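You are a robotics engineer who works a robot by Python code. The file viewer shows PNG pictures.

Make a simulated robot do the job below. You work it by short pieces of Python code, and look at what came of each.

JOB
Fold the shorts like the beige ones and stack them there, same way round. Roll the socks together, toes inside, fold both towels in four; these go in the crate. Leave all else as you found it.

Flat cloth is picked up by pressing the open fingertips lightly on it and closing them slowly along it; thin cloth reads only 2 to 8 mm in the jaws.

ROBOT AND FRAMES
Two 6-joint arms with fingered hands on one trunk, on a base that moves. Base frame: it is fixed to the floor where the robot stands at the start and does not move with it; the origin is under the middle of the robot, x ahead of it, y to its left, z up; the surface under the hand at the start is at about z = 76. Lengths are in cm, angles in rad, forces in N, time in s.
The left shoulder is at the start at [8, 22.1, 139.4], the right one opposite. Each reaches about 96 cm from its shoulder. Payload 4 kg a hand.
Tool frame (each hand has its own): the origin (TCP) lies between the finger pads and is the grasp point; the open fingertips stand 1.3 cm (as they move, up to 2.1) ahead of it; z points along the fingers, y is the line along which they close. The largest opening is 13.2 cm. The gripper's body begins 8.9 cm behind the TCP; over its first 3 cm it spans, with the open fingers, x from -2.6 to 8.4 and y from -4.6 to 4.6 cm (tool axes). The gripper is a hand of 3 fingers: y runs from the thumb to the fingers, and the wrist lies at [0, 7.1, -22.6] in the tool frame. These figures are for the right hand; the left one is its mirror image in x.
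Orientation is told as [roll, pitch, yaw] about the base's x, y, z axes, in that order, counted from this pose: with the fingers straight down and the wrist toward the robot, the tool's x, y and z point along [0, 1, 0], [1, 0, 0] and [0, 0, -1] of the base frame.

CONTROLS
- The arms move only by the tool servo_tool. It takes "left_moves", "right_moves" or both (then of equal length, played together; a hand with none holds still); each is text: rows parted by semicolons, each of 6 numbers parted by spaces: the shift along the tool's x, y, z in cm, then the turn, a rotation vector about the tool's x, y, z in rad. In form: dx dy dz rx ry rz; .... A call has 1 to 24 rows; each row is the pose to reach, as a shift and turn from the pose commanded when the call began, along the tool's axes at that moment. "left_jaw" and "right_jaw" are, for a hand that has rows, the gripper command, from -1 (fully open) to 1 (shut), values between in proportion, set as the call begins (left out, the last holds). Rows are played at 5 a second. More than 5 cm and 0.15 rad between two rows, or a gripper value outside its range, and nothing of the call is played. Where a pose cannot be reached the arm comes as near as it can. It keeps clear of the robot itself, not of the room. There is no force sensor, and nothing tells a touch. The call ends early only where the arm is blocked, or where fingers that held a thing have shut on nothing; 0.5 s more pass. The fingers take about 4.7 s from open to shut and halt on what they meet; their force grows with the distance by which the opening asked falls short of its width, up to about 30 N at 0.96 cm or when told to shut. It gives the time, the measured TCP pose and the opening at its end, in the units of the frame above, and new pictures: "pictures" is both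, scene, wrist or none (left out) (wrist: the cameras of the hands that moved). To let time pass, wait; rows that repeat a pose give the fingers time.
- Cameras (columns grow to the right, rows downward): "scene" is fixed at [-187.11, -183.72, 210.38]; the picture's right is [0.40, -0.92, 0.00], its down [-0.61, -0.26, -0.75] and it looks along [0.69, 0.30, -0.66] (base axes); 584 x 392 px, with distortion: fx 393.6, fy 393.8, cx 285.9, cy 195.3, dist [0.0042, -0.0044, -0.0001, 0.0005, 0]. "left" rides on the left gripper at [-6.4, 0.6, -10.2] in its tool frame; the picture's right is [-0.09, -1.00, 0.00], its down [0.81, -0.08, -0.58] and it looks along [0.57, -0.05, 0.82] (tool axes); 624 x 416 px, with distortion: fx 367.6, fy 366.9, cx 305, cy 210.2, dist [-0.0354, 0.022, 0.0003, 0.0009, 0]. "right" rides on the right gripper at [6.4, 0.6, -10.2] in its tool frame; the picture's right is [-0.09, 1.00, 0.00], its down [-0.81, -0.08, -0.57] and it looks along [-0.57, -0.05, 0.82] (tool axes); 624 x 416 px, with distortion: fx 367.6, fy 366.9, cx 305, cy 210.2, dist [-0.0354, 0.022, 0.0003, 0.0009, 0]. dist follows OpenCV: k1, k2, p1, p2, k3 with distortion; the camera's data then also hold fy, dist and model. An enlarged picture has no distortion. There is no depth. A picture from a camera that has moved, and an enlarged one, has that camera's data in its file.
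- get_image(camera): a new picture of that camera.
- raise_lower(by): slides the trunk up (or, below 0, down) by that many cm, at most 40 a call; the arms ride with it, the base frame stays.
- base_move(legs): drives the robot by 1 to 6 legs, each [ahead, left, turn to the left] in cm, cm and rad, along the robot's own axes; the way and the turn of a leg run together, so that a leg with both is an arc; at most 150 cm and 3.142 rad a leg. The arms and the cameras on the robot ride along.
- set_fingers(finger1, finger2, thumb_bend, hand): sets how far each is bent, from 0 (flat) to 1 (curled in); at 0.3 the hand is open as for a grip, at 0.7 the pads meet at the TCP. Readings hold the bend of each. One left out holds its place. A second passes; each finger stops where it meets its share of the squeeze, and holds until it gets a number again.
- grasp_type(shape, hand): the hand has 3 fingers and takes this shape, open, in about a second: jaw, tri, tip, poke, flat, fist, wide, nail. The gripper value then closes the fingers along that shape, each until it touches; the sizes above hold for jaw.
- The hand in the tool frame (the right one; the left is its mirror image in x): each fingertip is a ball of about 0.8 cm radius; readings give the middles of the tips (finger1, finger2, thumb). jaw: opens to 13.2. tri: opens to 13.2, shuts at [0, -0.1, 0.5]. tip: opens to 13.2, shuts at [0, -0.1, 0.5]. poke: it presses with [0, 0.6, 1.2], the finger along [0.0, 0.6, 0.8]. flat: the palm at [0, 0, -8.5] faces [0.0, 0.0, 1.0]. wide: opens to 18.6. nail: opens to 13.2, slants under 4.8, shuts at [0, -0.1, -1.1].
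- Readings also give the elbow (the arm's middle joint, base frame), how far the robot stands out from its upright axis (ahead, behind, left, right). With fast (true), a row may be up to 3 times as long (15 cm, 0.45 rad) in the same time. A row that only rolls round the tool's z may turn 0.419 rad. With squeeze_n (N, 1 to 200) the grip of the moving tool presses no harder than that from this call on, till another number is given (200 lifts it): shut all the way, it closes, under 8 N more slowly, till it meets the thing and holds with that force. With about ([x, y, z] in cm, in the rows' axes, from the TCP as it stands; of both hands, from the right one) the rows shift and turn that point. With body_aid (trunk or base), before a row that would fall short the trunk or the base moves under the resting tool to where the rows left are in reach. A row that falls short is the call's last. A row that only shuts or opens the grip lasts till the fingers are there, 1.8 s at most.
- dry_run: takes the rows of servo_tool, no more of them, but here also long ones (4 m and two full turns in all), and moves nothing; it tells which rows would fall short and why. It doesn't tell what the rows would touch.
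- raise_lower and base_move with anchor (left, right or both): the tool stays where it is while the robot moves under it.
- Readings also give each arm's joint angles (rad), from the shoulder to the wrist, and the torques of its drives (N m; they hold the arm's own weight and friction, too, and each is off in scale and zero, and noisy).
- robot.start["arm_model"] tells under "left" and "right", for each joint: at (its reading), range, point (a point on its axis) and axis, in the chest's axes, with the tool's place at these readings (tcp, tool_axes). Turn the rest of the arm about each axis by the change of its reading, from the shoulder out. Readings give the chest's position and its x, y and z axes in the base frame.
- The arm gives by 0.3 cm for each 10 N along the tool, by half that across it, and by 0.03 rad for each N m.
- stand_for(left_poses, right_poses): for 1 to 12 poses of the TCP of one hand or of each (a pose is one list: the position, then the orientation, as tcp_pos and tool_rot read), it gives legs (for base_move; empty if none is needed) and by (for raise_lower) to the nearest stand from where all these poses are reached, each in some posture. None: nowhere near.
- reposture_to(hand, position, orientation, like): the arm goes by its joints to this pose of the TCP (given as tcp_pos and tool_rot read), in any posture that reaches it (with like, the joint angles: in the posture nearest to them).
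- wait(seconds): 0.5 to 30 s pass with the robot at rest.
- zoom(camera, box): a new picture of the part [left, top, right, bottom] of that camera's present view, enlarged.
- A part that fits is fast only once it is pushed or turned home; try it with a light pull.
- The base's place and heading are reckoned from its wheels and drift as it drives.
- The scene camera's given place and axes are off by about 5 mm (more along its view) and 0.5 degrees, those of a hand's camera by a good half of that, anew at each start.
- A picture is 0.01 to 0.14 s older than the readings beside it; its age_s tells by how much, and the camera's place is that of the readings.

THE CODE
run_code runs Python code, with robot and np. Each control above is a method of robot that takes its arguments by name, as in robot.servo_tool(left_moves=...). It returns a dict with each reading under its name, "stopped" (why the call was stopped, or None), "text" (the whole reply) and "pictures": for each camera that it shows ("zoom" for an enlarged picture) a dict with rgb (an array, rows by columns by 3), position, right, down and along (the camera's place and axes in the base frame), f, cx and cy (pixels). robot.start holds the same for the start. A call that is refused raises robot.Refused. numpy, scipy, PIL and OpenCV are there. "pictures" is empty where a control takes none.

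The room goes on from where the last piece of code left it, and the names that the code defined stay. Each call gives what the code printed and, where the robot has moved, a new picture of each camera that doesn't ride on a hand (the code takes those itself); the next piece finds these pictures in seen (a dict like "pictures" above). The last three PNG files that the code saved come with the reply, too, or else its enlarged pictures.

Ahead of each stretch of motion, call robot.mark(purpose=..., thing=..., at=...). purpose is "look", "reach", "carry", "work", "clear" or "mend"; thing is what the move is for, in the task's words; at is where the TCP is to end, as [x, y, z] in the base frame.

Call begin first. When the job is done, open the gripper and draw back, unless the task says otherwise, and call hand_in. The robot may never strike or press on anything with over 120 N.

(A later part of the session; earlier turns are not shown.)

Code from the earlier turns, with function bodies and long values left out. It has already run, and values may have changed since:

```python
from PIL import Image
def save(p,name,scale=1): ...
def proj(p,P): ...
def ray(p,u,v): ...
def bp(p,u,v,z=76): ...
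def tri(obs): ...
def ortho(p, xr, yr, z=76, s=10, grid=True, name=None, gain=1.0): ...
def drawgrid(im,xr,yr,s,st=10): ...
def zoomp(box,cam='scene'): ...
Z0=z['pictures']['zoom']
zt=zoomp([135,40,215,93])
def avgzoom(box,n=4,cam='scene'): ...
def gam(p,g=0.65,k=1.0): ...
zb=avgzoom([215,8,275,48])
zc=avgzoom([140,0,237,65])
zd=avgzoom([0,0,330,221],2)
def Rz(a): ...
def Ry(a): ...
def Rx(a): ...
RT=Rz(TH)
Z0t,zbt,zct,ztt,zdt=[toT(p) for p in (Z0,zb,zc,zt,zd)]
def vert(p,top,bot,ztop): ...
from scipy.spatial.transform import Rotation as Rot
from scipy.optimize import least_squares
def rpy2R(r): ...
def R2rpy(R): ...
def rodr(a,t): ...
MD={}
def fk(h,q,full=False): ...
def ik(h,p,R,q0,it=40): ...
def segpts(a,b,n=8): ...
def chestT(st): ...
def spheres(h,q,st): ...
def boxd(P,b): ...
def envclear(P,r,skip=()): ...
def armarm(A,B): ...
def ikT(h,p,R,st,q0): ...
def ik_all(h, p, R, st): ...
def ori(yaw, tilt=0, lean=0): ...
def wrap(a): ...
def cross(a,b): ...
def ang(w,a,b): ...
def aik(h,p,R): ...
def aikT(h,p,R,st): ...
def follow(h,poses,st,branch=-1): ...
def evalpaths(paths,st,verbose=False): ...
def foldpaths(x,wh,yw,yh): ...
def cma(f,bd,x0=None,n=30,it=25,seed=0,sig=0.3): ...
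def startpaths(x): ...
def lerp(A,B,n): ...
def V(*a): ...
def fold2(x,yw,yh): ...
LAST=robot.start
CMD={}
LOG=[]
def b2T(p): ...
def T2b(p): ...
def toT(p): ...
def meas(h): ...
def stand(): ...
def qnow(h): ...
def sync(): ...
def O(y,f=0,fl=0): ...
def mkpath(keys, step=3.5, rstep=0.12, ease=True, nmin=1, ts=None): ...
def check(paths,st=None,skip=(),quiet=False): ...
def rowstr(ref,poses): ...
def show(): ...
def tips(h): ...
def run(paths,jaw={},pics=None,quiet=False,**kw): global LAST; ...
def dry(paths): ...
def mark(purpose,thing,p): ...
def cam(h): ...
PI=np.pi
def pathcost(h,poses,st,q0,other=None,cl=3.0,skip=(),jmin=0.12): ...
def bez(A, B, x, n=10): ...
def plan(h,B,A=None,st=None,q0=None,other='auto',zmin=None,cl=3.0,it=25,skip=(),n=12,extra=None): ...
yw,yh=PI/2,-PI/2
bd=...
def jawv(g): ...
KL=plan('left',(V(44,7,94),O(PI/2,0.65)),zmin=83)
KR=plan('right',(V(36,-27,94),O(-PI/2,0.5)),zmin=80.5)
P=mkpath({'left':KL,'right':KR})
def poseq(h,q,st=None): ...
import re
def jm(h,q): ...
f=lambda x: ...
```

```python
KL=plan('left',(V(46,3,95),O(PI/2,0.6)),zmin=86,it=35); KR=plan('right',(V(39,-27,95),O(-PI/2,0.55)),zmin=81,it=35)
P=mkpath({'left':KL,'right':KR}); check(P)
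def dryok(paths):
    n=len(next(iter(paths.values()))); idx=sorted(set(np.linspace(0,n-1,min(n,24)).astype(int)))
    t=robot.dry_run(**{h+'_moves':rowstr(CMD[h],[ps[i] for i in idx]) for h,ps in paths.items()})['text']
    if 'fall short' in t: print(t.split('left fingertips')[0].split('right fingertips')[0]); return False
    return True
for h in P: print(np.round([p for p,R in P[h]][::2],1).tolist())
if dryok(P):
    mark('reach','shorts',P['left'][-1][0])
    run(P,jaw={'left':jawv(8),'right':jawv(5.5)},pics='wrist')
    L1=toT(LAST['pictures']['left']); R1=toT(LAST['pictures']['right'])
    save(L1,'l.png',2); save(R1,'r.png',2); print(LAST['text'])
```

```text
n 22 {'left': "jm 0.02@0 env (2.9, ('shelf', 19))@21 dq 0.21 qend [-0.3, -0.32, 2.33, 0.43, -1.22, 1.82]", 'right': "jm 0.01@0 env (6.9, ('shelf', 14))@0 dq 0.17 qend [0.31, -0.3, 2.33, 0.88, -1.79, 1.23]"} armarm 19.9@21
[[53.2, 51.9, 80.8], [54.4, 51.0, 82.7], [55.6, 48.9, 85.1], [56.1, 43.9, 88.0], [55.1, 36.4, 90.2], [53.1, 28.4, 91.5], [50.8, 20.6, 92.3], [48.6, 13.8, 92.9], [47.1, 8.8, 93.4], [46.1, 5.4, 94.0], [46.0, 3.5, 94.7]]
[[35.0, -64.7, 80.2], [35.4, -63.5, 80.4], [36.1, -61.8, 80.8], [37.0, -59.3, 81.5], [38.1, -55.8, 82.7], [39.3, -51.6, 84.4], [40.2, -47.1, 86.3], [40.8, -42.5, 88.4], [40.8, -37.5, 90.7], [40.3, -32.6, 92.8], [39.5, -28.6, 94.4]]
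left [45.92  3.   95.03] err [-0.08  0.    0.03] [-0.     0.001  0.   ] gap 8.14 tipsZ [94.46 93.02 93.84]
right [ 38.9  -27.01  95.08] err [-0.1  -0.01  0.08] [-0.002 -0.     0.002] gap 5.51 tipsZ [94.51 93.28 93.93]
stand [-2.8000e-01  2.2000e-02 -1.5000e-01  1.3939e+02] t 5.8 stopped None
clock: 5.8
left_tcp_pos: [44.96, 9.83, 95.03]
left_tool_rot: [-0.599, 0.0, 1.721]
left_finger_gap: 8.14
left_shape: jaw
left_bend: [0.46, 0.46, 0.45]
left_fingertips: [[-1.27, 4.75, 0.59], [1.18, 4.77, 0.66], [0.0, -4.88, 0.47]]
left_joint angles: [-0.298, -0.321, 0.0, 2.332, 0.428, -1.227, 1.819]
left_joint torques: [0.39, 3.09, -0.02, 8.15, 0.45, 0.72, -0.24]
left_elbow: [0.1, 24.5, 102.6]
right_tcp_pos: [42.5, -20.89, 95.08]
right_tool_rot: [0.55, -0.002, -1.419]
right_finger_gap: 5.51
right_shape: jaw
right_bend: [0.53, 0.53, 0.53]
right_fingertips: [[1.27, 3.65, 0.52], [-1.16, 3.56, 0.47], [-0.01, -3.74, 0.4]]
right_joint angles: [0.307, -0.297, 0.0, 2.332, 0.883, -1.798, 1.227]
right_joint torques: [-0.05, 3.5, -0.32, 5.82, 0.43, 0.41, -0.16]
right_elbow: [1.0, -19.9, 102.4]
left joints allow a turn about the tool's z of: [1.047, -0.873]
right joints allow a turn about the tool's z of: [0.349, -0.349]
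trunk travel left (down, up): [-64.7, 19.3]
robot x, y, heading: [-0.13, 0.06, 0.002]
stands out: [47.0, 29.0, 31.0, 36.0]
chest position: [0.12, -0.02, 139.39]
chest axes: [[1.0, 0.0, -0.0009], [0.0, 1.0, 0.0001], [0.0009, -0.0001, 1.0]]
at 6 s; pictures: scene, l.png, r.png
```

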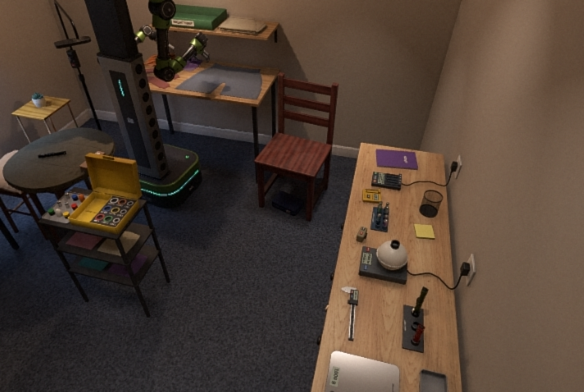

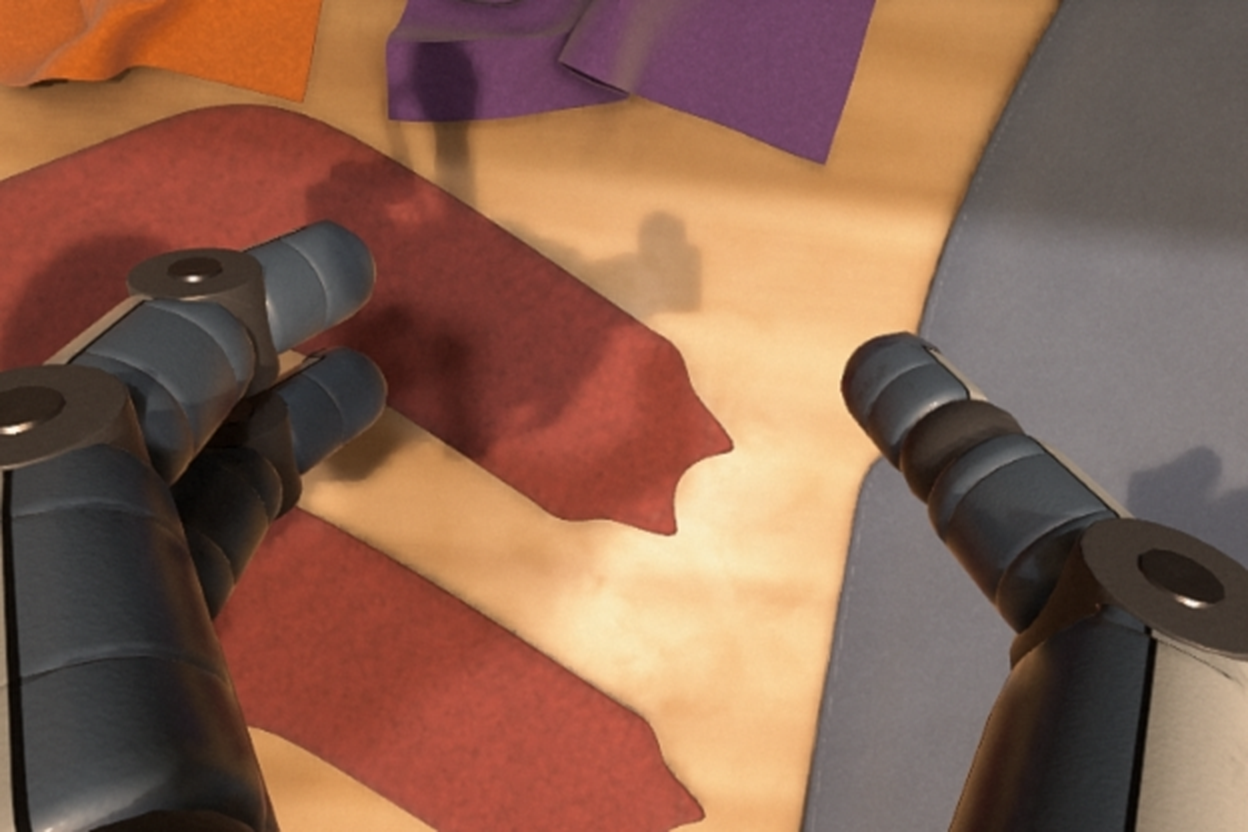

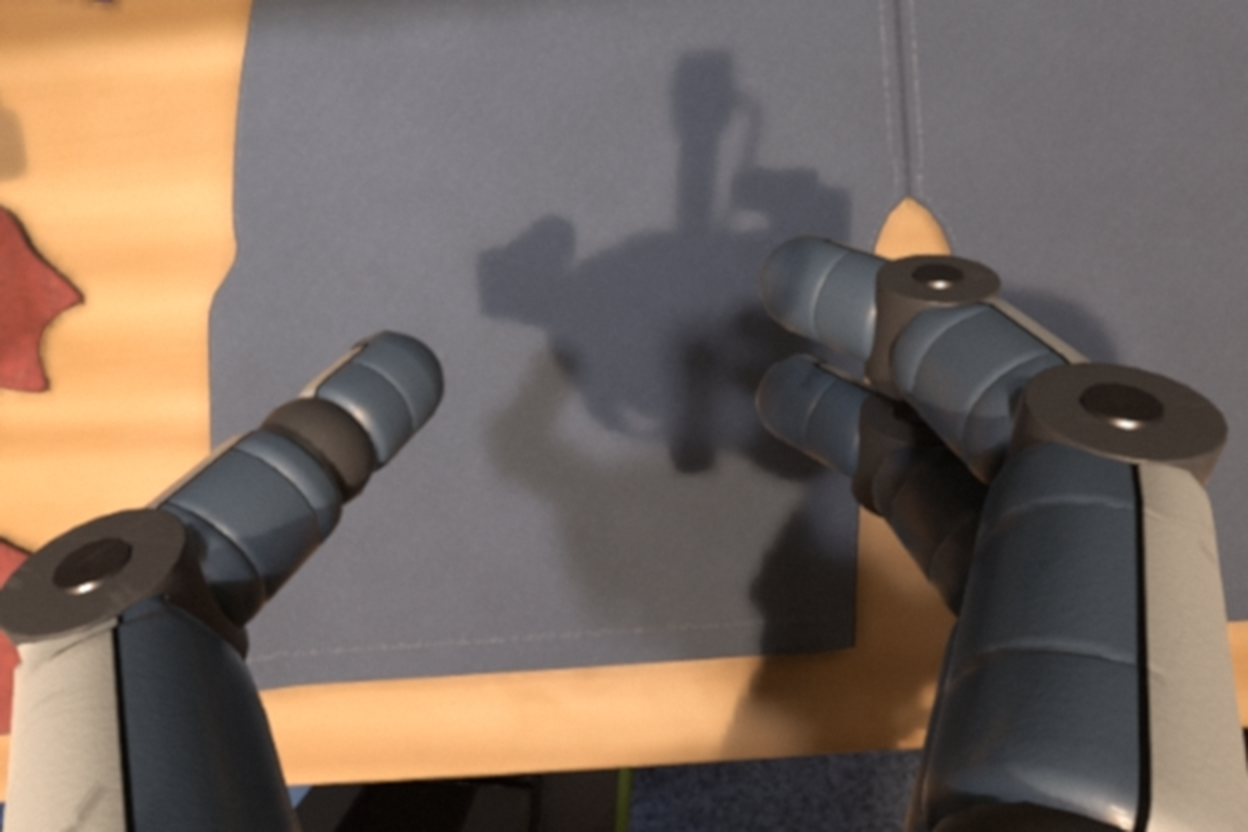

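```python
def T2(*obs): return tri([(p,u/2,v/2) for p,u,v in obs])
def B2(p,u,v,z=76.2): return bp(p,u/2,v/2,z)
print(T2((L1,734,447),(R1,84,297)),T2((L1,675,534),(R1,47,388)))
print('scene',B2(ztt,655,556),B2(ztt,586,581))
print('purple corner',B2(L1,826,164),B2(ztt,809,461),' orange',B2(L1,304,102),B2(ztt,443,414))
print('crotch',B2(R1,908,197,76.4),'hem inner',B2(R1,856,646,76.4),'hem',B2(R1,262,689,76.4),'side',B2(R1,211,440,76.4),B2(L1,806,830,76.4),B2(L1,1060,0,76.4))
print('front edge',B2(R1,290,785,76),B2(R1,920,750,76))
def sview(box=[130,20,290,127],n=3): return toT(avgzoom(box,n))
Z1=sview([170,40,285,117]); save(gam(Z1),'z.png',2)
ortho(gam(Z1),(15,90),(-80,10),76.5,12,name='o0.png')
a=ortho(L1,(15,90),(-80,45),76.2,9,False); b=ortho(R1,(15,90),(-80,45),76.2,9,False)
Image.fromarray(drawgrid(np.where(a>0,np.where(b>0,a//2+b//2,a),b),(15,90),(-80,45),9)).save('o1.png')
```

```text
(array([44.3 , -3.4 , 76.13]), [0.02, 0.02]) (array([40.44, -1.18, 76.13]), [0.0, 0.0])
scene [44.6 -1.2 76.2] [41.   1.  76.2]
purple corner [56.7 -6.4 76.2] [57.5 -4.  76.2]  orange [57.2 15.6 76.2] [57.9 18.1 76.2]
crotch [ 45.3 -38.8  76.4] hem inner [ 26.8 -35.7  76.4] hem [26.4 -9.7 76.4] side [37.6 -8.6 76.4] [28.  -7.8 76.4] [ 64.7 -16.1  76.4]
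front edge [ 21.7 -10.2  76. ] [ 21.9 -38.2  76. ]
at 6 s; pictures: z.png, o0.png, o1.png
```

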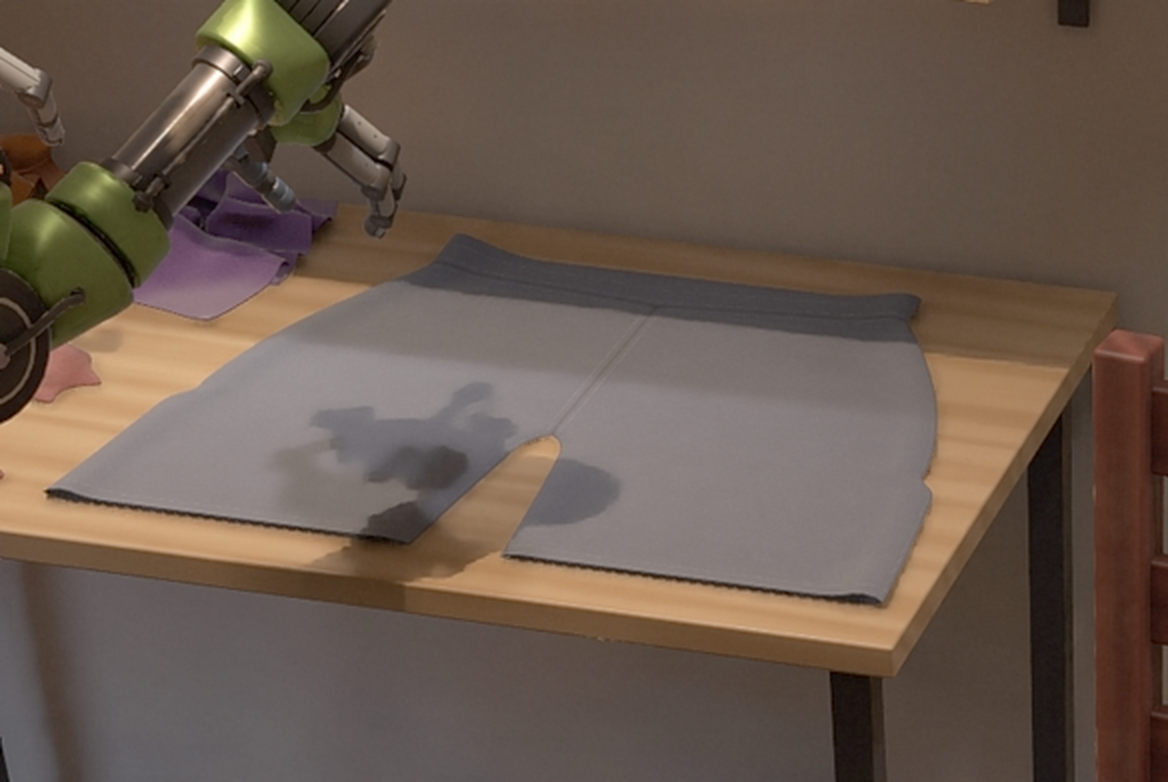

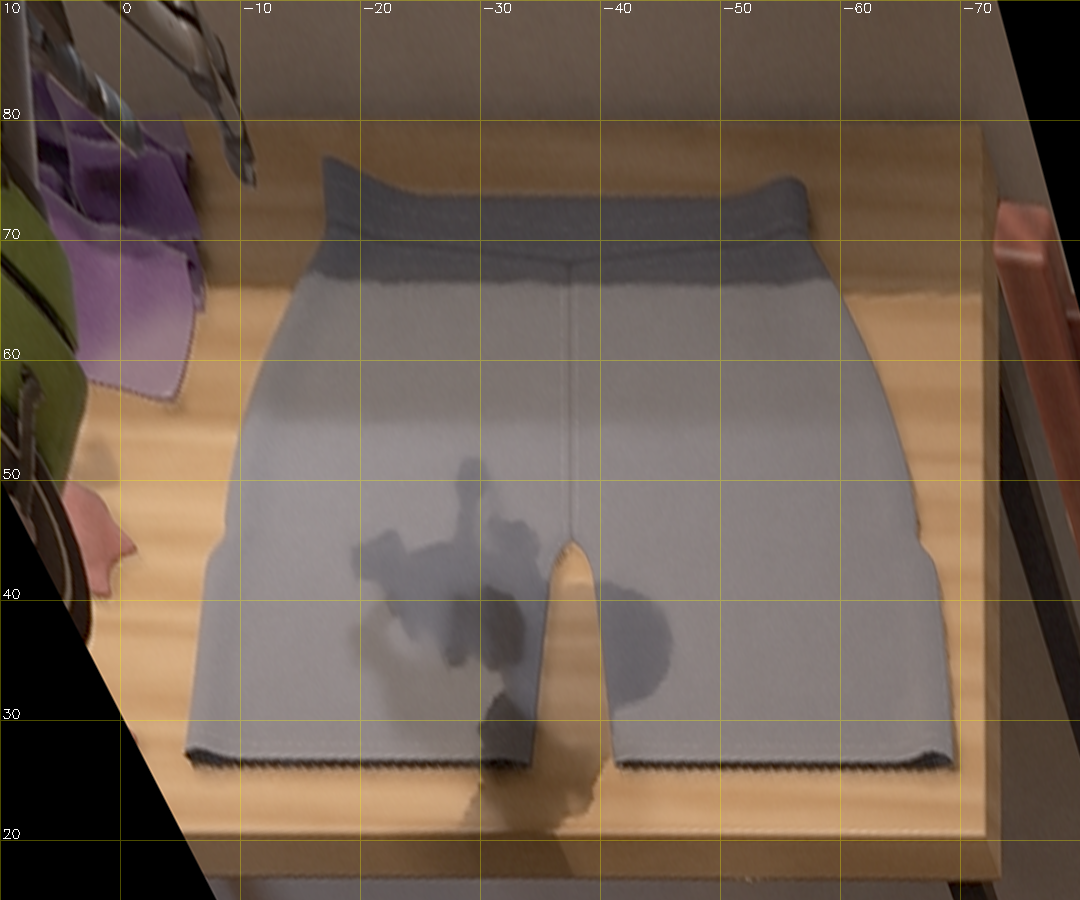

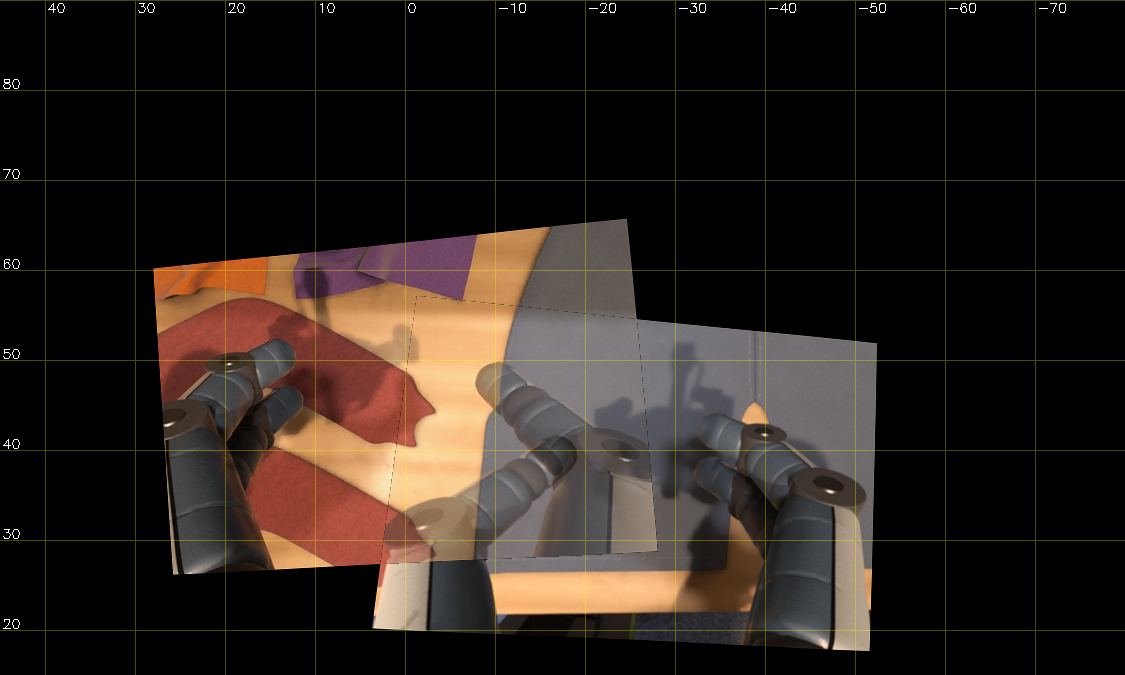

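```python
COR=[(Z0t,(935,762),(21.8,-72.7,76)),(ztt,(655,556),(44.3,-3.4,76.13)),(ztt,(586,581),(40.44,-1.18,76.13)),(ztt,(809,461),(56.7,-6.4,76.2)),
     (ztt,(443,414),(57.2,15.6,76.2)),(Z1,(555,435),(45.3,-38.8,76.4)),(Z1,(412,541),(26.8,-35.7,76.4))]
def adj(p,x):
    q=dict(p); R=Rot.from_rotvec(x[:3]).as_matrix(); q['position']=p['position']+x[3:]
    for k in('right','down','along'): q[k]=R@p[k]
    return q
def res(x): return np.r_[np.concatenate([(proj(adj(p,x),X)[0]-(np.array(uv)/2-0.25))/p['f']*290/0.15 for p,uv,X in COR]),x[:3]/0.009,x[3:]/0.6]
o=least_squares(res,np.zeros(6)); XS=o.x; print(np.round(XS,4),np.round(o.fun,1))
def toS(p):
    q=dict(p)
    for k in('position','right','down','along'): q[k]=RT.T@np.array(p[k],float)
    return adj(q,XS)
def sview(box=[130,20,290,127],n=3): return toS(avgzoom(box,n))
Z0s,zbs,zcs,zts=[toS(p) for p in(Z0,zb,zc,zt)]; Z1s=adj(Z1,XS)
print('table',[B2(Z0s,u,v,76) for u,v in[(935,762),(1097,503),(152,658)]],B2(zts,277,211,76),B2(zts,133,322,76))
print('wall floor',B2(toS(zd),760,487,0),B2(toS(zd),400,425,0))
for zz in (110.5,111,111.5): print('shelf',zz,[B2(Z0s,u,v,zz) for u,v in [(1091,168),(1003,278),(136,186)]])
print('waist L',[B2(Z1s,459,234,z) for z in(76.4,77,77.5)],'waist R',[B2(Z1s,920,298,z) for z in(76.4,77,77.5)],'mid',B2(Z1s,680,279,76.5))
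print('hem L',B2(Z1s,47,493,76.4),'hem R',B2(Z1s,886,603,76.2), 'band',B2(Z1s,430,265,76.4),B2(Z1s,910,320,76.4))
print('chair post',[B2(Z1s,1128,345,z) for z in(80,85,90)], B2(toS(zd),985,510,45))
```

```text
[-0.0116 -0.0028 -0.0028  1.1215  1.6179 -0.2616] [-1.9 -1.4  1.6  0.1  0.4  0.5  1.5  1.1  0.9 -0.6 -2.8 -0.5  0.1  0.5
 -1.3 -0.3 -0.3  1.9  2.7 -0.4]
table [array([ 21.4, -73.2,  76. ]), array([ 81.4, -72.7,  76. ]), array([20.2,  8.1, 76. ])] [79.9 38.2 76. ] [63.5 38.1 76. ]
wall floor [80.3 -8.1  0. ] [ 82.4 103.    0. ]
shelf 110.5 [array([ 84.1, -71.3, 110.5]), array([ 52. , -71.4, 110.5]), array([ 51.4,  18.9, 110.5])]
shelf 111 [array([ 82.6, -71.7, 111. ]), array([ 50.7, -71.9, 111. ]), array([ 50.1,  18. , 111. ])]
shelf 111.5 [array([ 81.1, -72.1, 111.5]), array([ 49.3, -72.3, 111.5]), array([ 48.8,  17.2, 111.5])]
waist L [array([ 76.6, -18.9,  76.4]), array([ 75.3, -19.5,  77. ]), array([ 74.3, -20. ,  77.5])] waist R [array([ 75.4, -58.1,  76.4]), array([ 74.1, -58.5,  77. ]), array([ 73. , -58.9,  77.5])] mid [ 73.3 -39.   76.5]
hem L [26.5 -7.7 76.4] hem R [ 27.7 -70.5  76.2] band [ 70.4 -19.   76.4] [ 71.3 -58.6  76.4]
chair post [array([ 64.1, -78.1,  80. ]), array([ 53.5, -80.9,  85. ]), array([ 42.9, -83.7,  90. ])] [ 22.4 -87.4  45. ]
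at 6 s; pictures: none, as the robot has not moved
```

```python
def drive(u,v,hd=None,anchor=None):
    global LAST
    st=stand(); d=Rz(-st[2])@V(u-st[0],v-st[1],0); a=0 if hd is None else hd-st[2]
    kw={'anchor':anchor} if anchor else {}
    LAST=robot.base_move(legs=[[float(d[0]),float(d[1]),float(a)]],**kw); LOG.append(LAST['text']); sync(); show()
def lift(z,anchor=None):
    global LAST
    kw={'anchor':anchor} if anchor else {}
    LAST=robot.raise_lower(by=float(z-stand()[3]),**kw); LOG.append(LAST['text']); sync(); show()
np.set_printoptions(suppress=True,precision=3,linewidth=160)
mark('reach','shorts',V(44.6,-9.5,84.5))
drive(-1.4,-13.5); lift(129)
L2=cam('left'); R2=cam('right'); save(L2,'l.png',2); save(R2,'r.png',2)
```

```text
left [ 44.75 -10.76  95.06] err [0. 0. 0.] [0. 0. 0.] gap 8.14 tipsZ [94.5  93.06 93.86]
right [ 37.78 -40.78  95.05] err [0. 0. 0.] [0. 0. 0.] gap 5.51 tipsZ [94.47 93.24 93.9 ]
stand [ -1.438 -13.861  -0.149 139.39 ] t 7.7 stopped None
left [ 44.73 -10.61  84.68] err [0. 0. 0.] [0. 0. 0.] gap 8.14 tipsZ [84.11 82.67 83.49]
right [ 37.79 -40.63  84.72] err [0. 0. 0.] [0. 0. 0.] gap 5.51 tipsZ [84.15 82.92 83.57]
stand [ -1.447 -13.658  -0.149 129.02 ] t 9.7 stopped None
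at 10 s; pictures: scene, l.png, r.png
```

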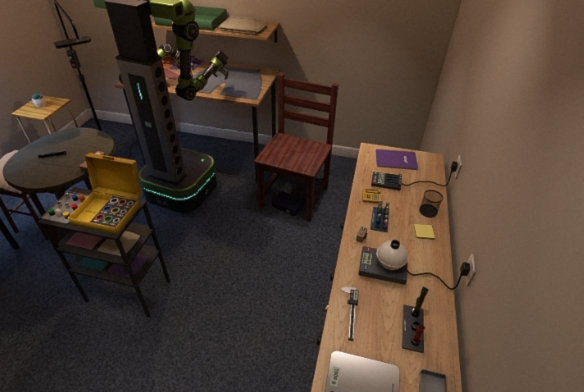

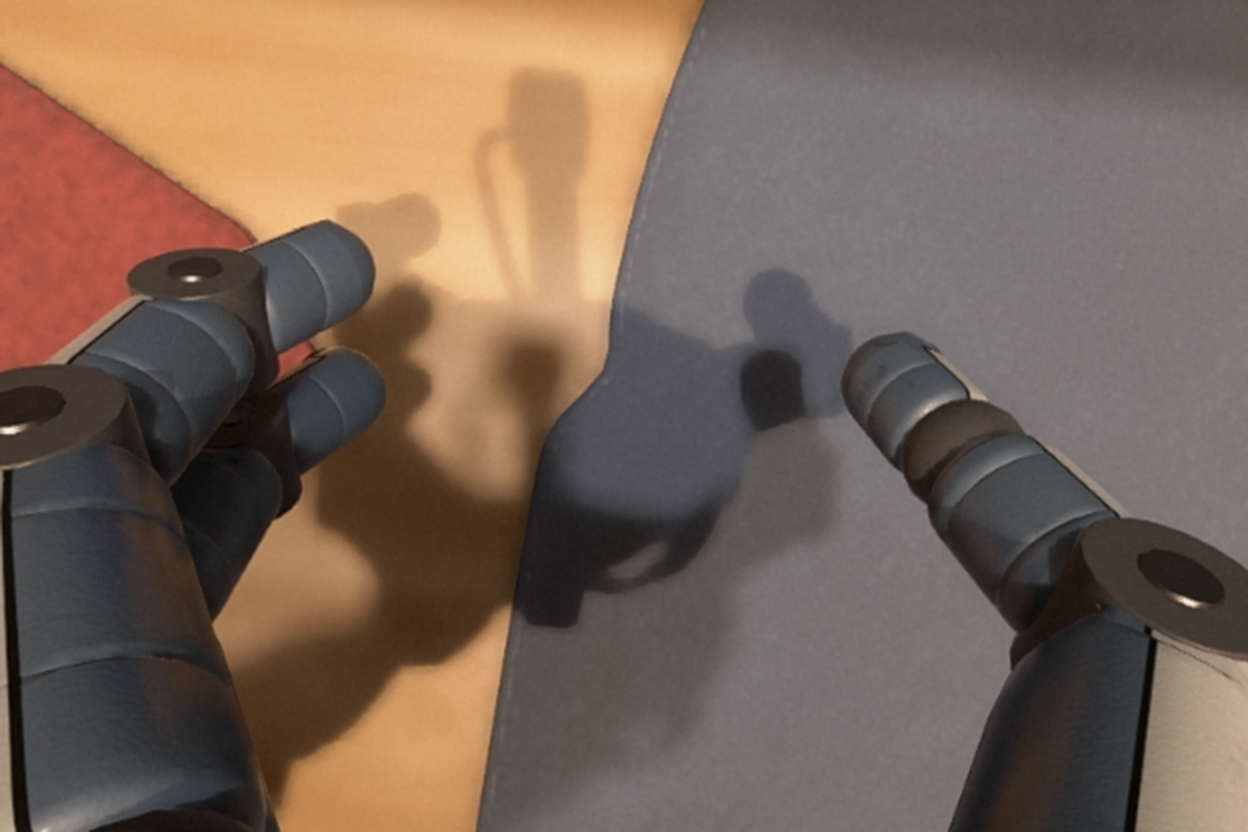

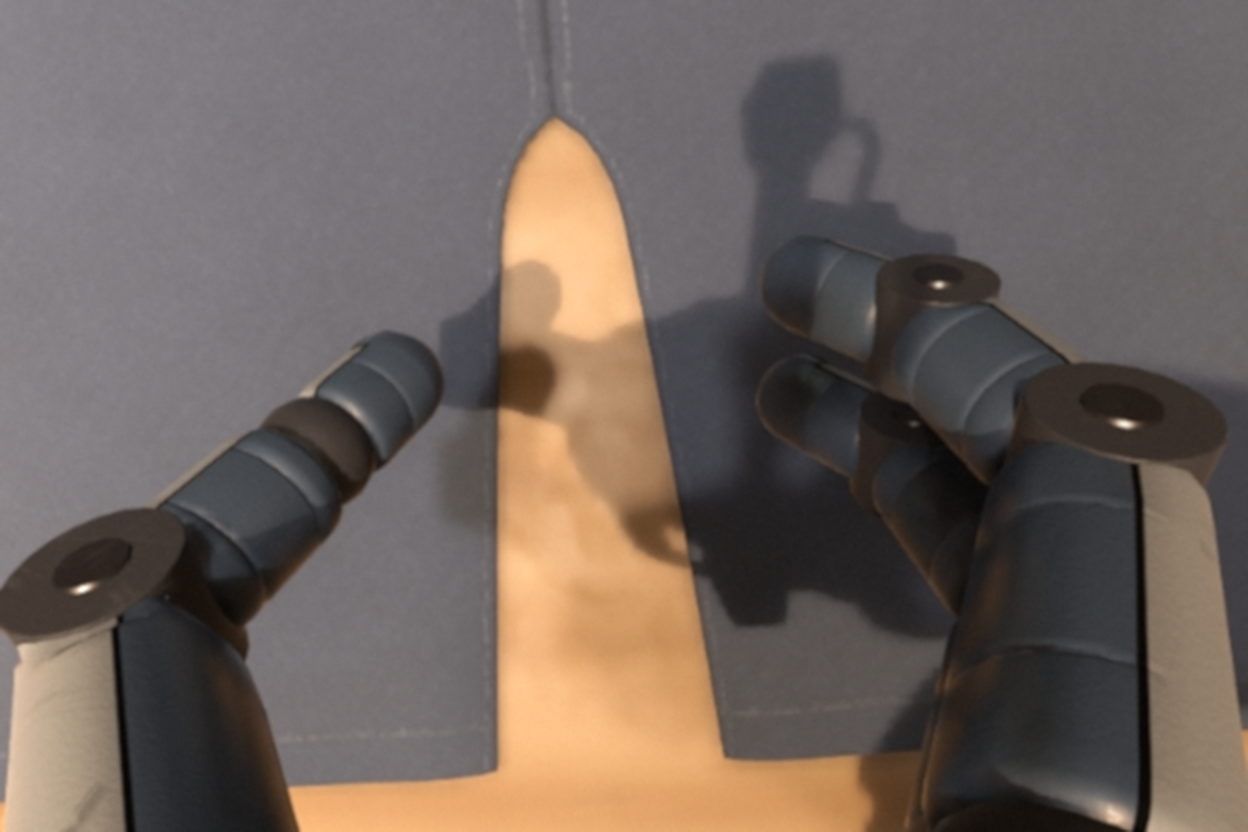

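```python
print('crotch',B2(R2,556,118,76.4),'hem inner',B2(R2,497,771,76.4),B2(R2,726,757,76.4))
KL=plan('left',(V(70,-21.5,81),O(PI/2,0.45)),zmin=80); 
KR=lerp(CMD['right'],(V(30,-10.5,81.5),O(-PI/2,0.15)),5)[1:]
P=mkpath({'left':KL,'right':KR}); check(P)
if dryok(P):
    mark('reach','shorts',P['left'][-1][0])
    run(P,jaw={'left':jawv(5.0),'right':jawv(5.0)},pics='wrist')
    L3=toT(LAST['pictures']['left']); R3=toT(LAST['pictures']['right'])
    save(L3,'l.png',2); save(R3,'r.png',2); save(gam(sview([170,20,285,97])),'z.png',2)
```

```text
crotch [ 45.  -39.4  76.4] hem inner [ 26.7 -36.2  76.4] [ 26.8 -42.8  76.4]
n 10 {'left': "jm 0.29@0 env (3.0, ('shelf', 14))@9 dq 0.13 qend [-0.25, 0.47, 1.32, 0.53, -1.17, 1.76]", 'right': "jm 0.18@3 env (12.8, ('table', 18))@9 dq 0.16 qend [-0.84, -0.15, 2.2, 0.44, -1.48, 2.29]"} armarm -0.1@9
right hand would fall short: row 10 (row 10: the arm would meet the other arm; short by 0.8 cm and 0.017 rad; another posture of the arm reaches the last pose; with body_aid the robot looks for a place from which the rows are in reach)
at 10 s; pictures: scene
```

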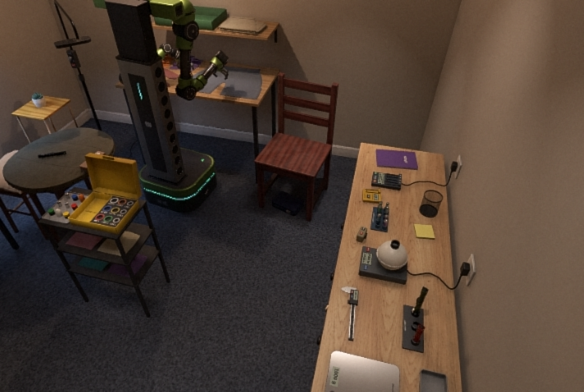

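```python
OFF=V(0.2,0.55,0); sync()
KL=plan('left',(V(71,-21.5,80),O(PI/2,0.25)),zmin=79.5); 
KR=lerp(CMD['right'],(V(29.5,-12,80),O(-PI/2,0.0)),5)[1:]
P=mkpath({'left':KL,'right':KR}); check(P)
if dryok(P):
    mark('reach','shorts',P['left'][-1][0])
    run(P,jaw={'left':jawv(5.0),'right':jawv(5.0)},pics='wrist')
    L3=toT(LAST['pictures']['left']); R3=toT(LAST['pictures']['right'])
    save(L3,'l.png',2); save(R3,'r.png',2); save(gam(sview([170,20,285,97])),'z.png',2)
```

```text
n 9 {'left': "jm 0.31@0 env (2.4, ('shelf', 14))@8 dq 0.19 qend [-0.23, 0.63, 1.08, 0.59, -1.26, 1.8]", 'right': "jm 0.20@2 env (11.4, ('table', 18))@8 dq 0.16 qend [-0.73, -0.14, 2.15, 0.57, -1.58, 2.29]"} armarm 3.9@8
left [ 71.02 -21.45  80.02] err [0.02 0.05 0.02] [-0.002  0.    -0.004] gap 5.02 tipsZ [78.95 78.45 78.84]
right [ 29.43 -11.97  80.01] err [-0.07  0.03  0.01] [ 0.002 -0.002 -0.003] gap 5.07 tipsZ [78.76 78.71 78.79]
stand [ -1.079 -13.133  -0.149 129.02 ] t 12.1 stopped None
at 12 s; pictures: scene, l.png, r.png, z.png
```

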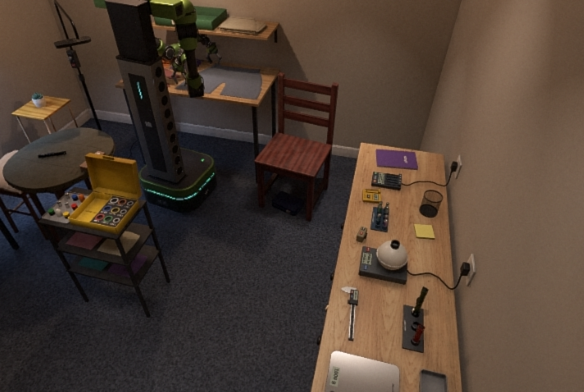

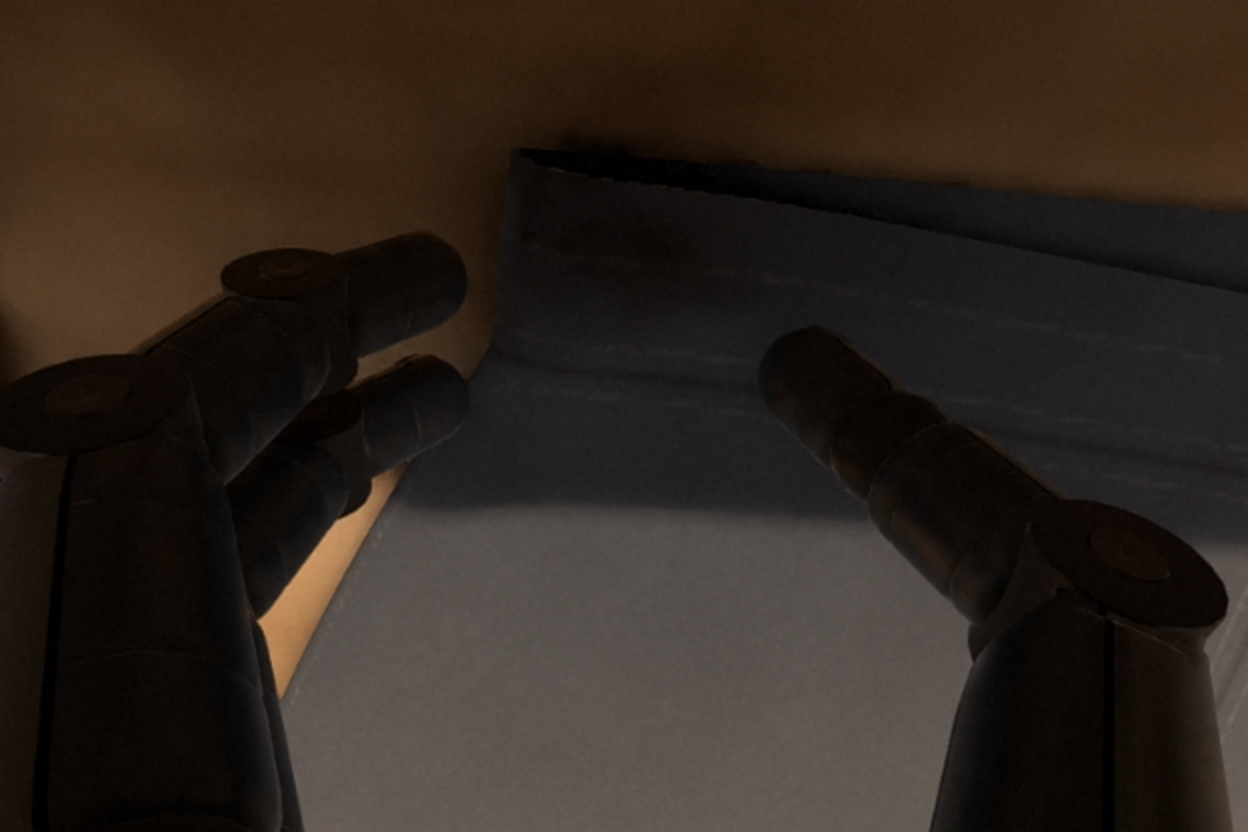

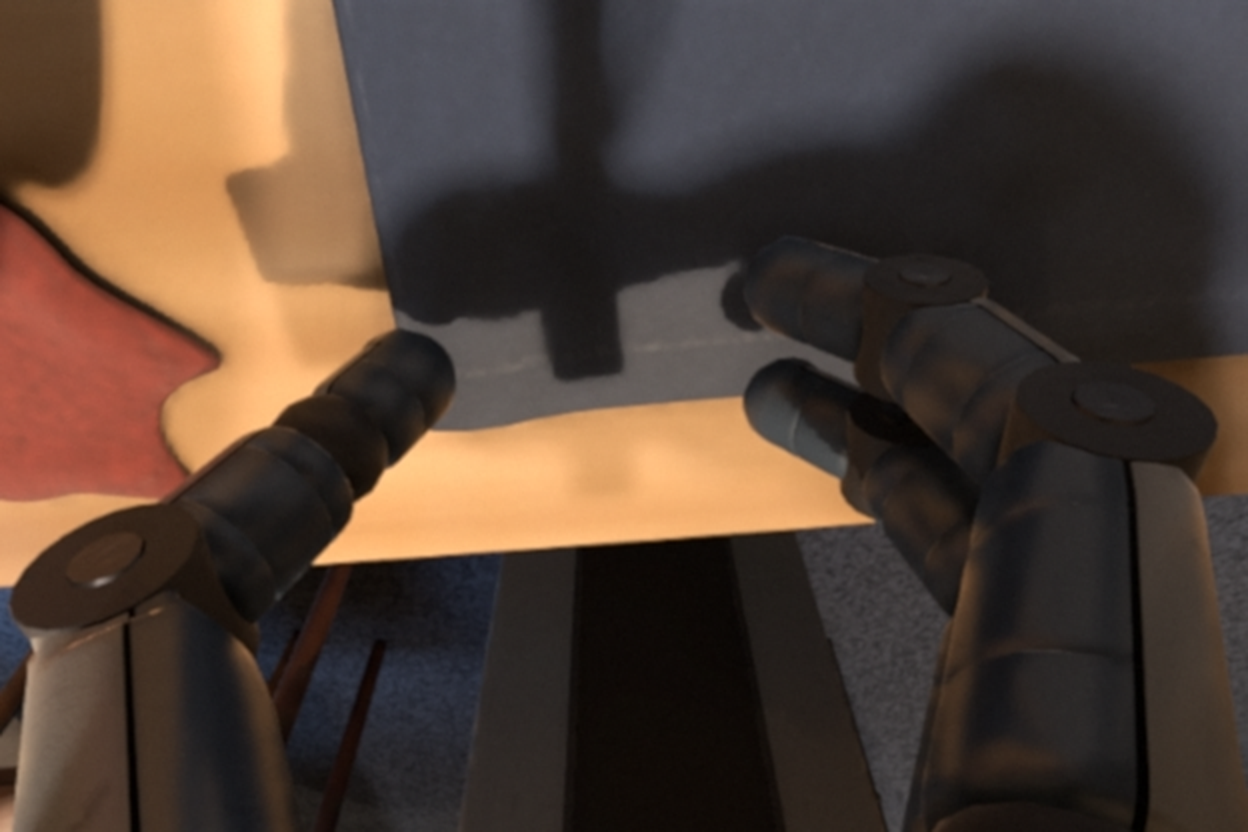

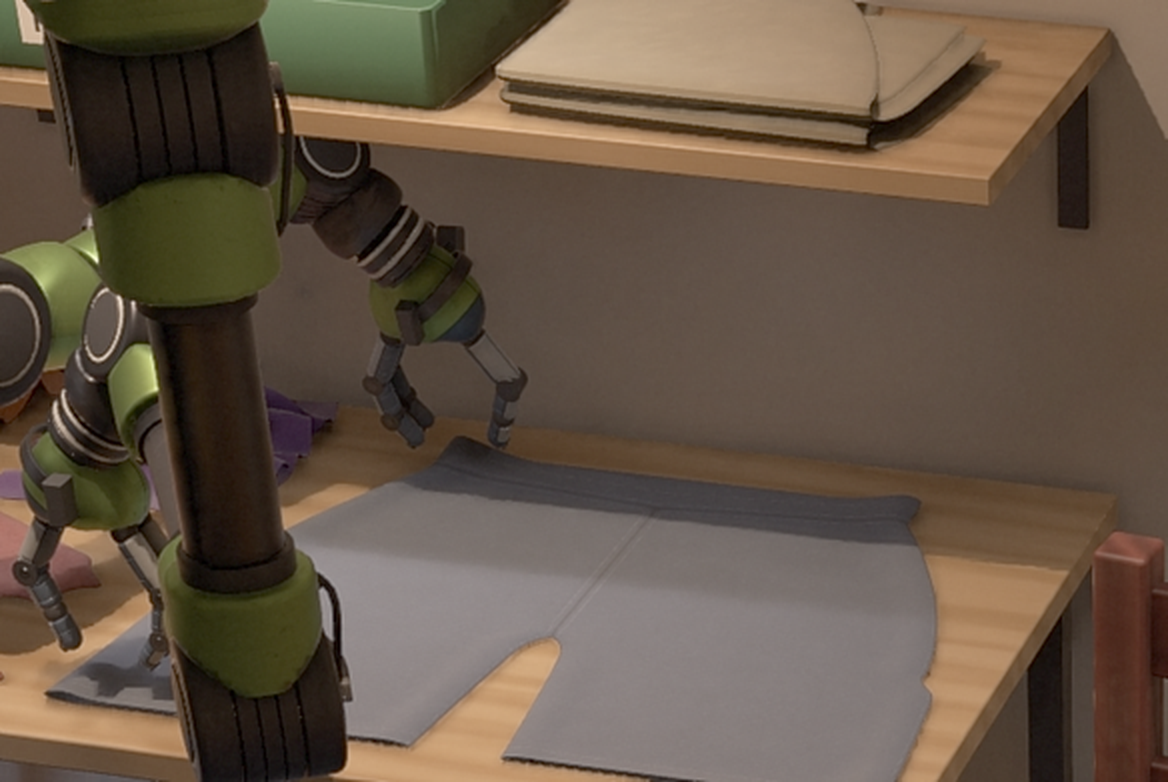

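```python
print('waist corner',T2((L3,513,150),(Z1s,459,234)),[B2(L3,513,150,z) for z in(76.2,77,77.5)],'band bottom',B2(L3,492,345,76.6),'side',B2(L3,283,697,76.3),'back edge',B2(L3,1240,210,76.2),'front edge',B2(L3,1240,290,76.5))
print('hem side',B2(R3,333,0,76.4),B2(R3,395,325,76.4),'hem',B2(R3,440,430,76.8),B2(R3,740,397,76.4),'sock',B2(R3,220,358,76.15),'table edge',B2(R3,600,548,76),B2(R3,0,585,76),B2(R3,1240,495,76))
print(tips('left'),tips('right'))
print(LAST['left_joint torques'],LAST['right_joint torques'])
```

```text
waist corner (array([ 74.47, -19.67,  77.38]), [0.21, 0.21]) [array([ 74.4, -19.4,  76.2]), array([ 74.4, -19.4,  77. ]), array([ 74.4, -19.5,  77.5])] band bottom [ 70.5 -19.1  76.6] side [ 60.6 -14.   76.3] back edge [ 74.5 -34.3  76.2] front edge [ 73.  -34.7  76.5]
hem side [35.1 -8.  76.4] [29.1 -7.4 76.4] hem [26.6 -7.9 76.8] [ 26.6 -14.7  76.4] sock [28.5 -3.2 76.2] table edge [ 21.8 -11.   76. ] [21.9  6.2 76. ] [ 22.1 -27.5  76. ]
[[ 72.356 -18.155  79.753]
 [ 69.976 -18.257  79.249]
 [ 71.094 -24.811  79.637]] [[ 30.668 -15.241  79.556]
 [ 28.168 -15.293  79.511]
 [ 29.459  -8.507  79.587]]
[0.49, 20.18, -0.31, 7.92, 0.69, 0.58, -0.16] [-0.69, 7.06, -0.25, 5.64, 0.17, 0.47, -0.03]
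at 12 s; pictures: none, as the robot has not moved
```

```python
P=mkpath({'left':[(V(72,-21.5,78.8),O(PI/2,0.18)),(V(72,-21.5,77.42),O(PI/2,0.15))],'right':[(V(29.8,-10.1,79),O(-PI/2,0)),(V(29.8,-10,77.3),O(-PI/2,0))]},step=1.0,ts=[1,2]); check(P)
if dryok(P):
    mark('reach','shorts',P['left'][-1][0]); run(P)
    print(LAST['left_joint torques'],LAST['right_joint torques'])
    P={h:lerp(CMD[h],(CMD[h][0]+V(0,-1.6,0),CMD[h][1]),9)[1:] for h in('left','right')}
    for h in P: P[h]+=[P[h][-1]]*2
    run(P,jaw={'left':1,'right':1},pics='wrist')
    print(LAST['left_joint torques'],LAST['right_joint torques'],LAST['left_fingertips'],LAST['right_fingertips'])
    L4=toT(LAST['pictures']['left']); R4=toT(LAST['pictures']['right'])
    save(gam(L4,0.55),'l.png',2); save(gam(R4),'r.png',2); save(gam(sview([170,40,267,105])),'z.png',2)
```

```text
n 4 {'left': "jm 0.75@0 env (2.6, ('shelf', 9))@3 dq 0.10 qend [-0.21, 0.75, 0.8, 0.64, -1.22, 1.75]", 'right': "jm 0.44@0 env (8.7, ('table', 18))@3 dq 0.04 qend [-0.78, -0.13, 2.06, 0.55, -1.48, 2.28]"} armarm 3.9@0
left [ 72.1  -21.5   77.66] err [ 0.1  -0.    0.24] [-0.002 -0.002 -0.002] gap 5.02 tipsZ [76.46 76.2  76.47]
right [29.83 -9.97 77.5 ] err [0.03 0.03 0.2 ] [-0.003 -0.004 -0.001] gap 5.1 tipsZ [76.26 76.21 76.26]
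stand [ -1.135 -13.104  -0.149 129.04 ] t 13.6 stopped None
[0.11, 19.2, -0.24, 5.03, 0.52, 0.3, -0.08] [-1.0, 5.16, -0.23, 4.05, 0.17, 0.19, 0.03]
left [ 72.08 -23.13  77.67] err [ 0.08 -0.03  0.25] [-0.003 -0.002 -0.004] gap 0.65 tipsZ [76.45 76.11 76.55]
right [ 29.83 -11.62  77.6 ] err [ 0.03 -0.02  0.3 ] [-0.002 -0.005 -0.001] gap 0.0 tipsZ [76.21 76.15 76.27]
stand [ -1.171 -13.139  -0.148 129.02 ] t 16.2 stopped None
[-0.06, 19.77, 0.27, 6.44, 0.36, 0.3, -0.11] [-0.52, 4.36, -0.33, 3.42, 0.41, 0.35, -0.07] [[-1.19, 0.31, 0.61], [1.21, 1.59, 0.58], [-0.03, -1.34, 0.33]] [[1.17, 1.51, 0.6], [-1.28, 1.18, 0.65], [-0.05, -0.68, 0.53]]
at 17 s; pictures: scene, l.png, r.png, z.png
```

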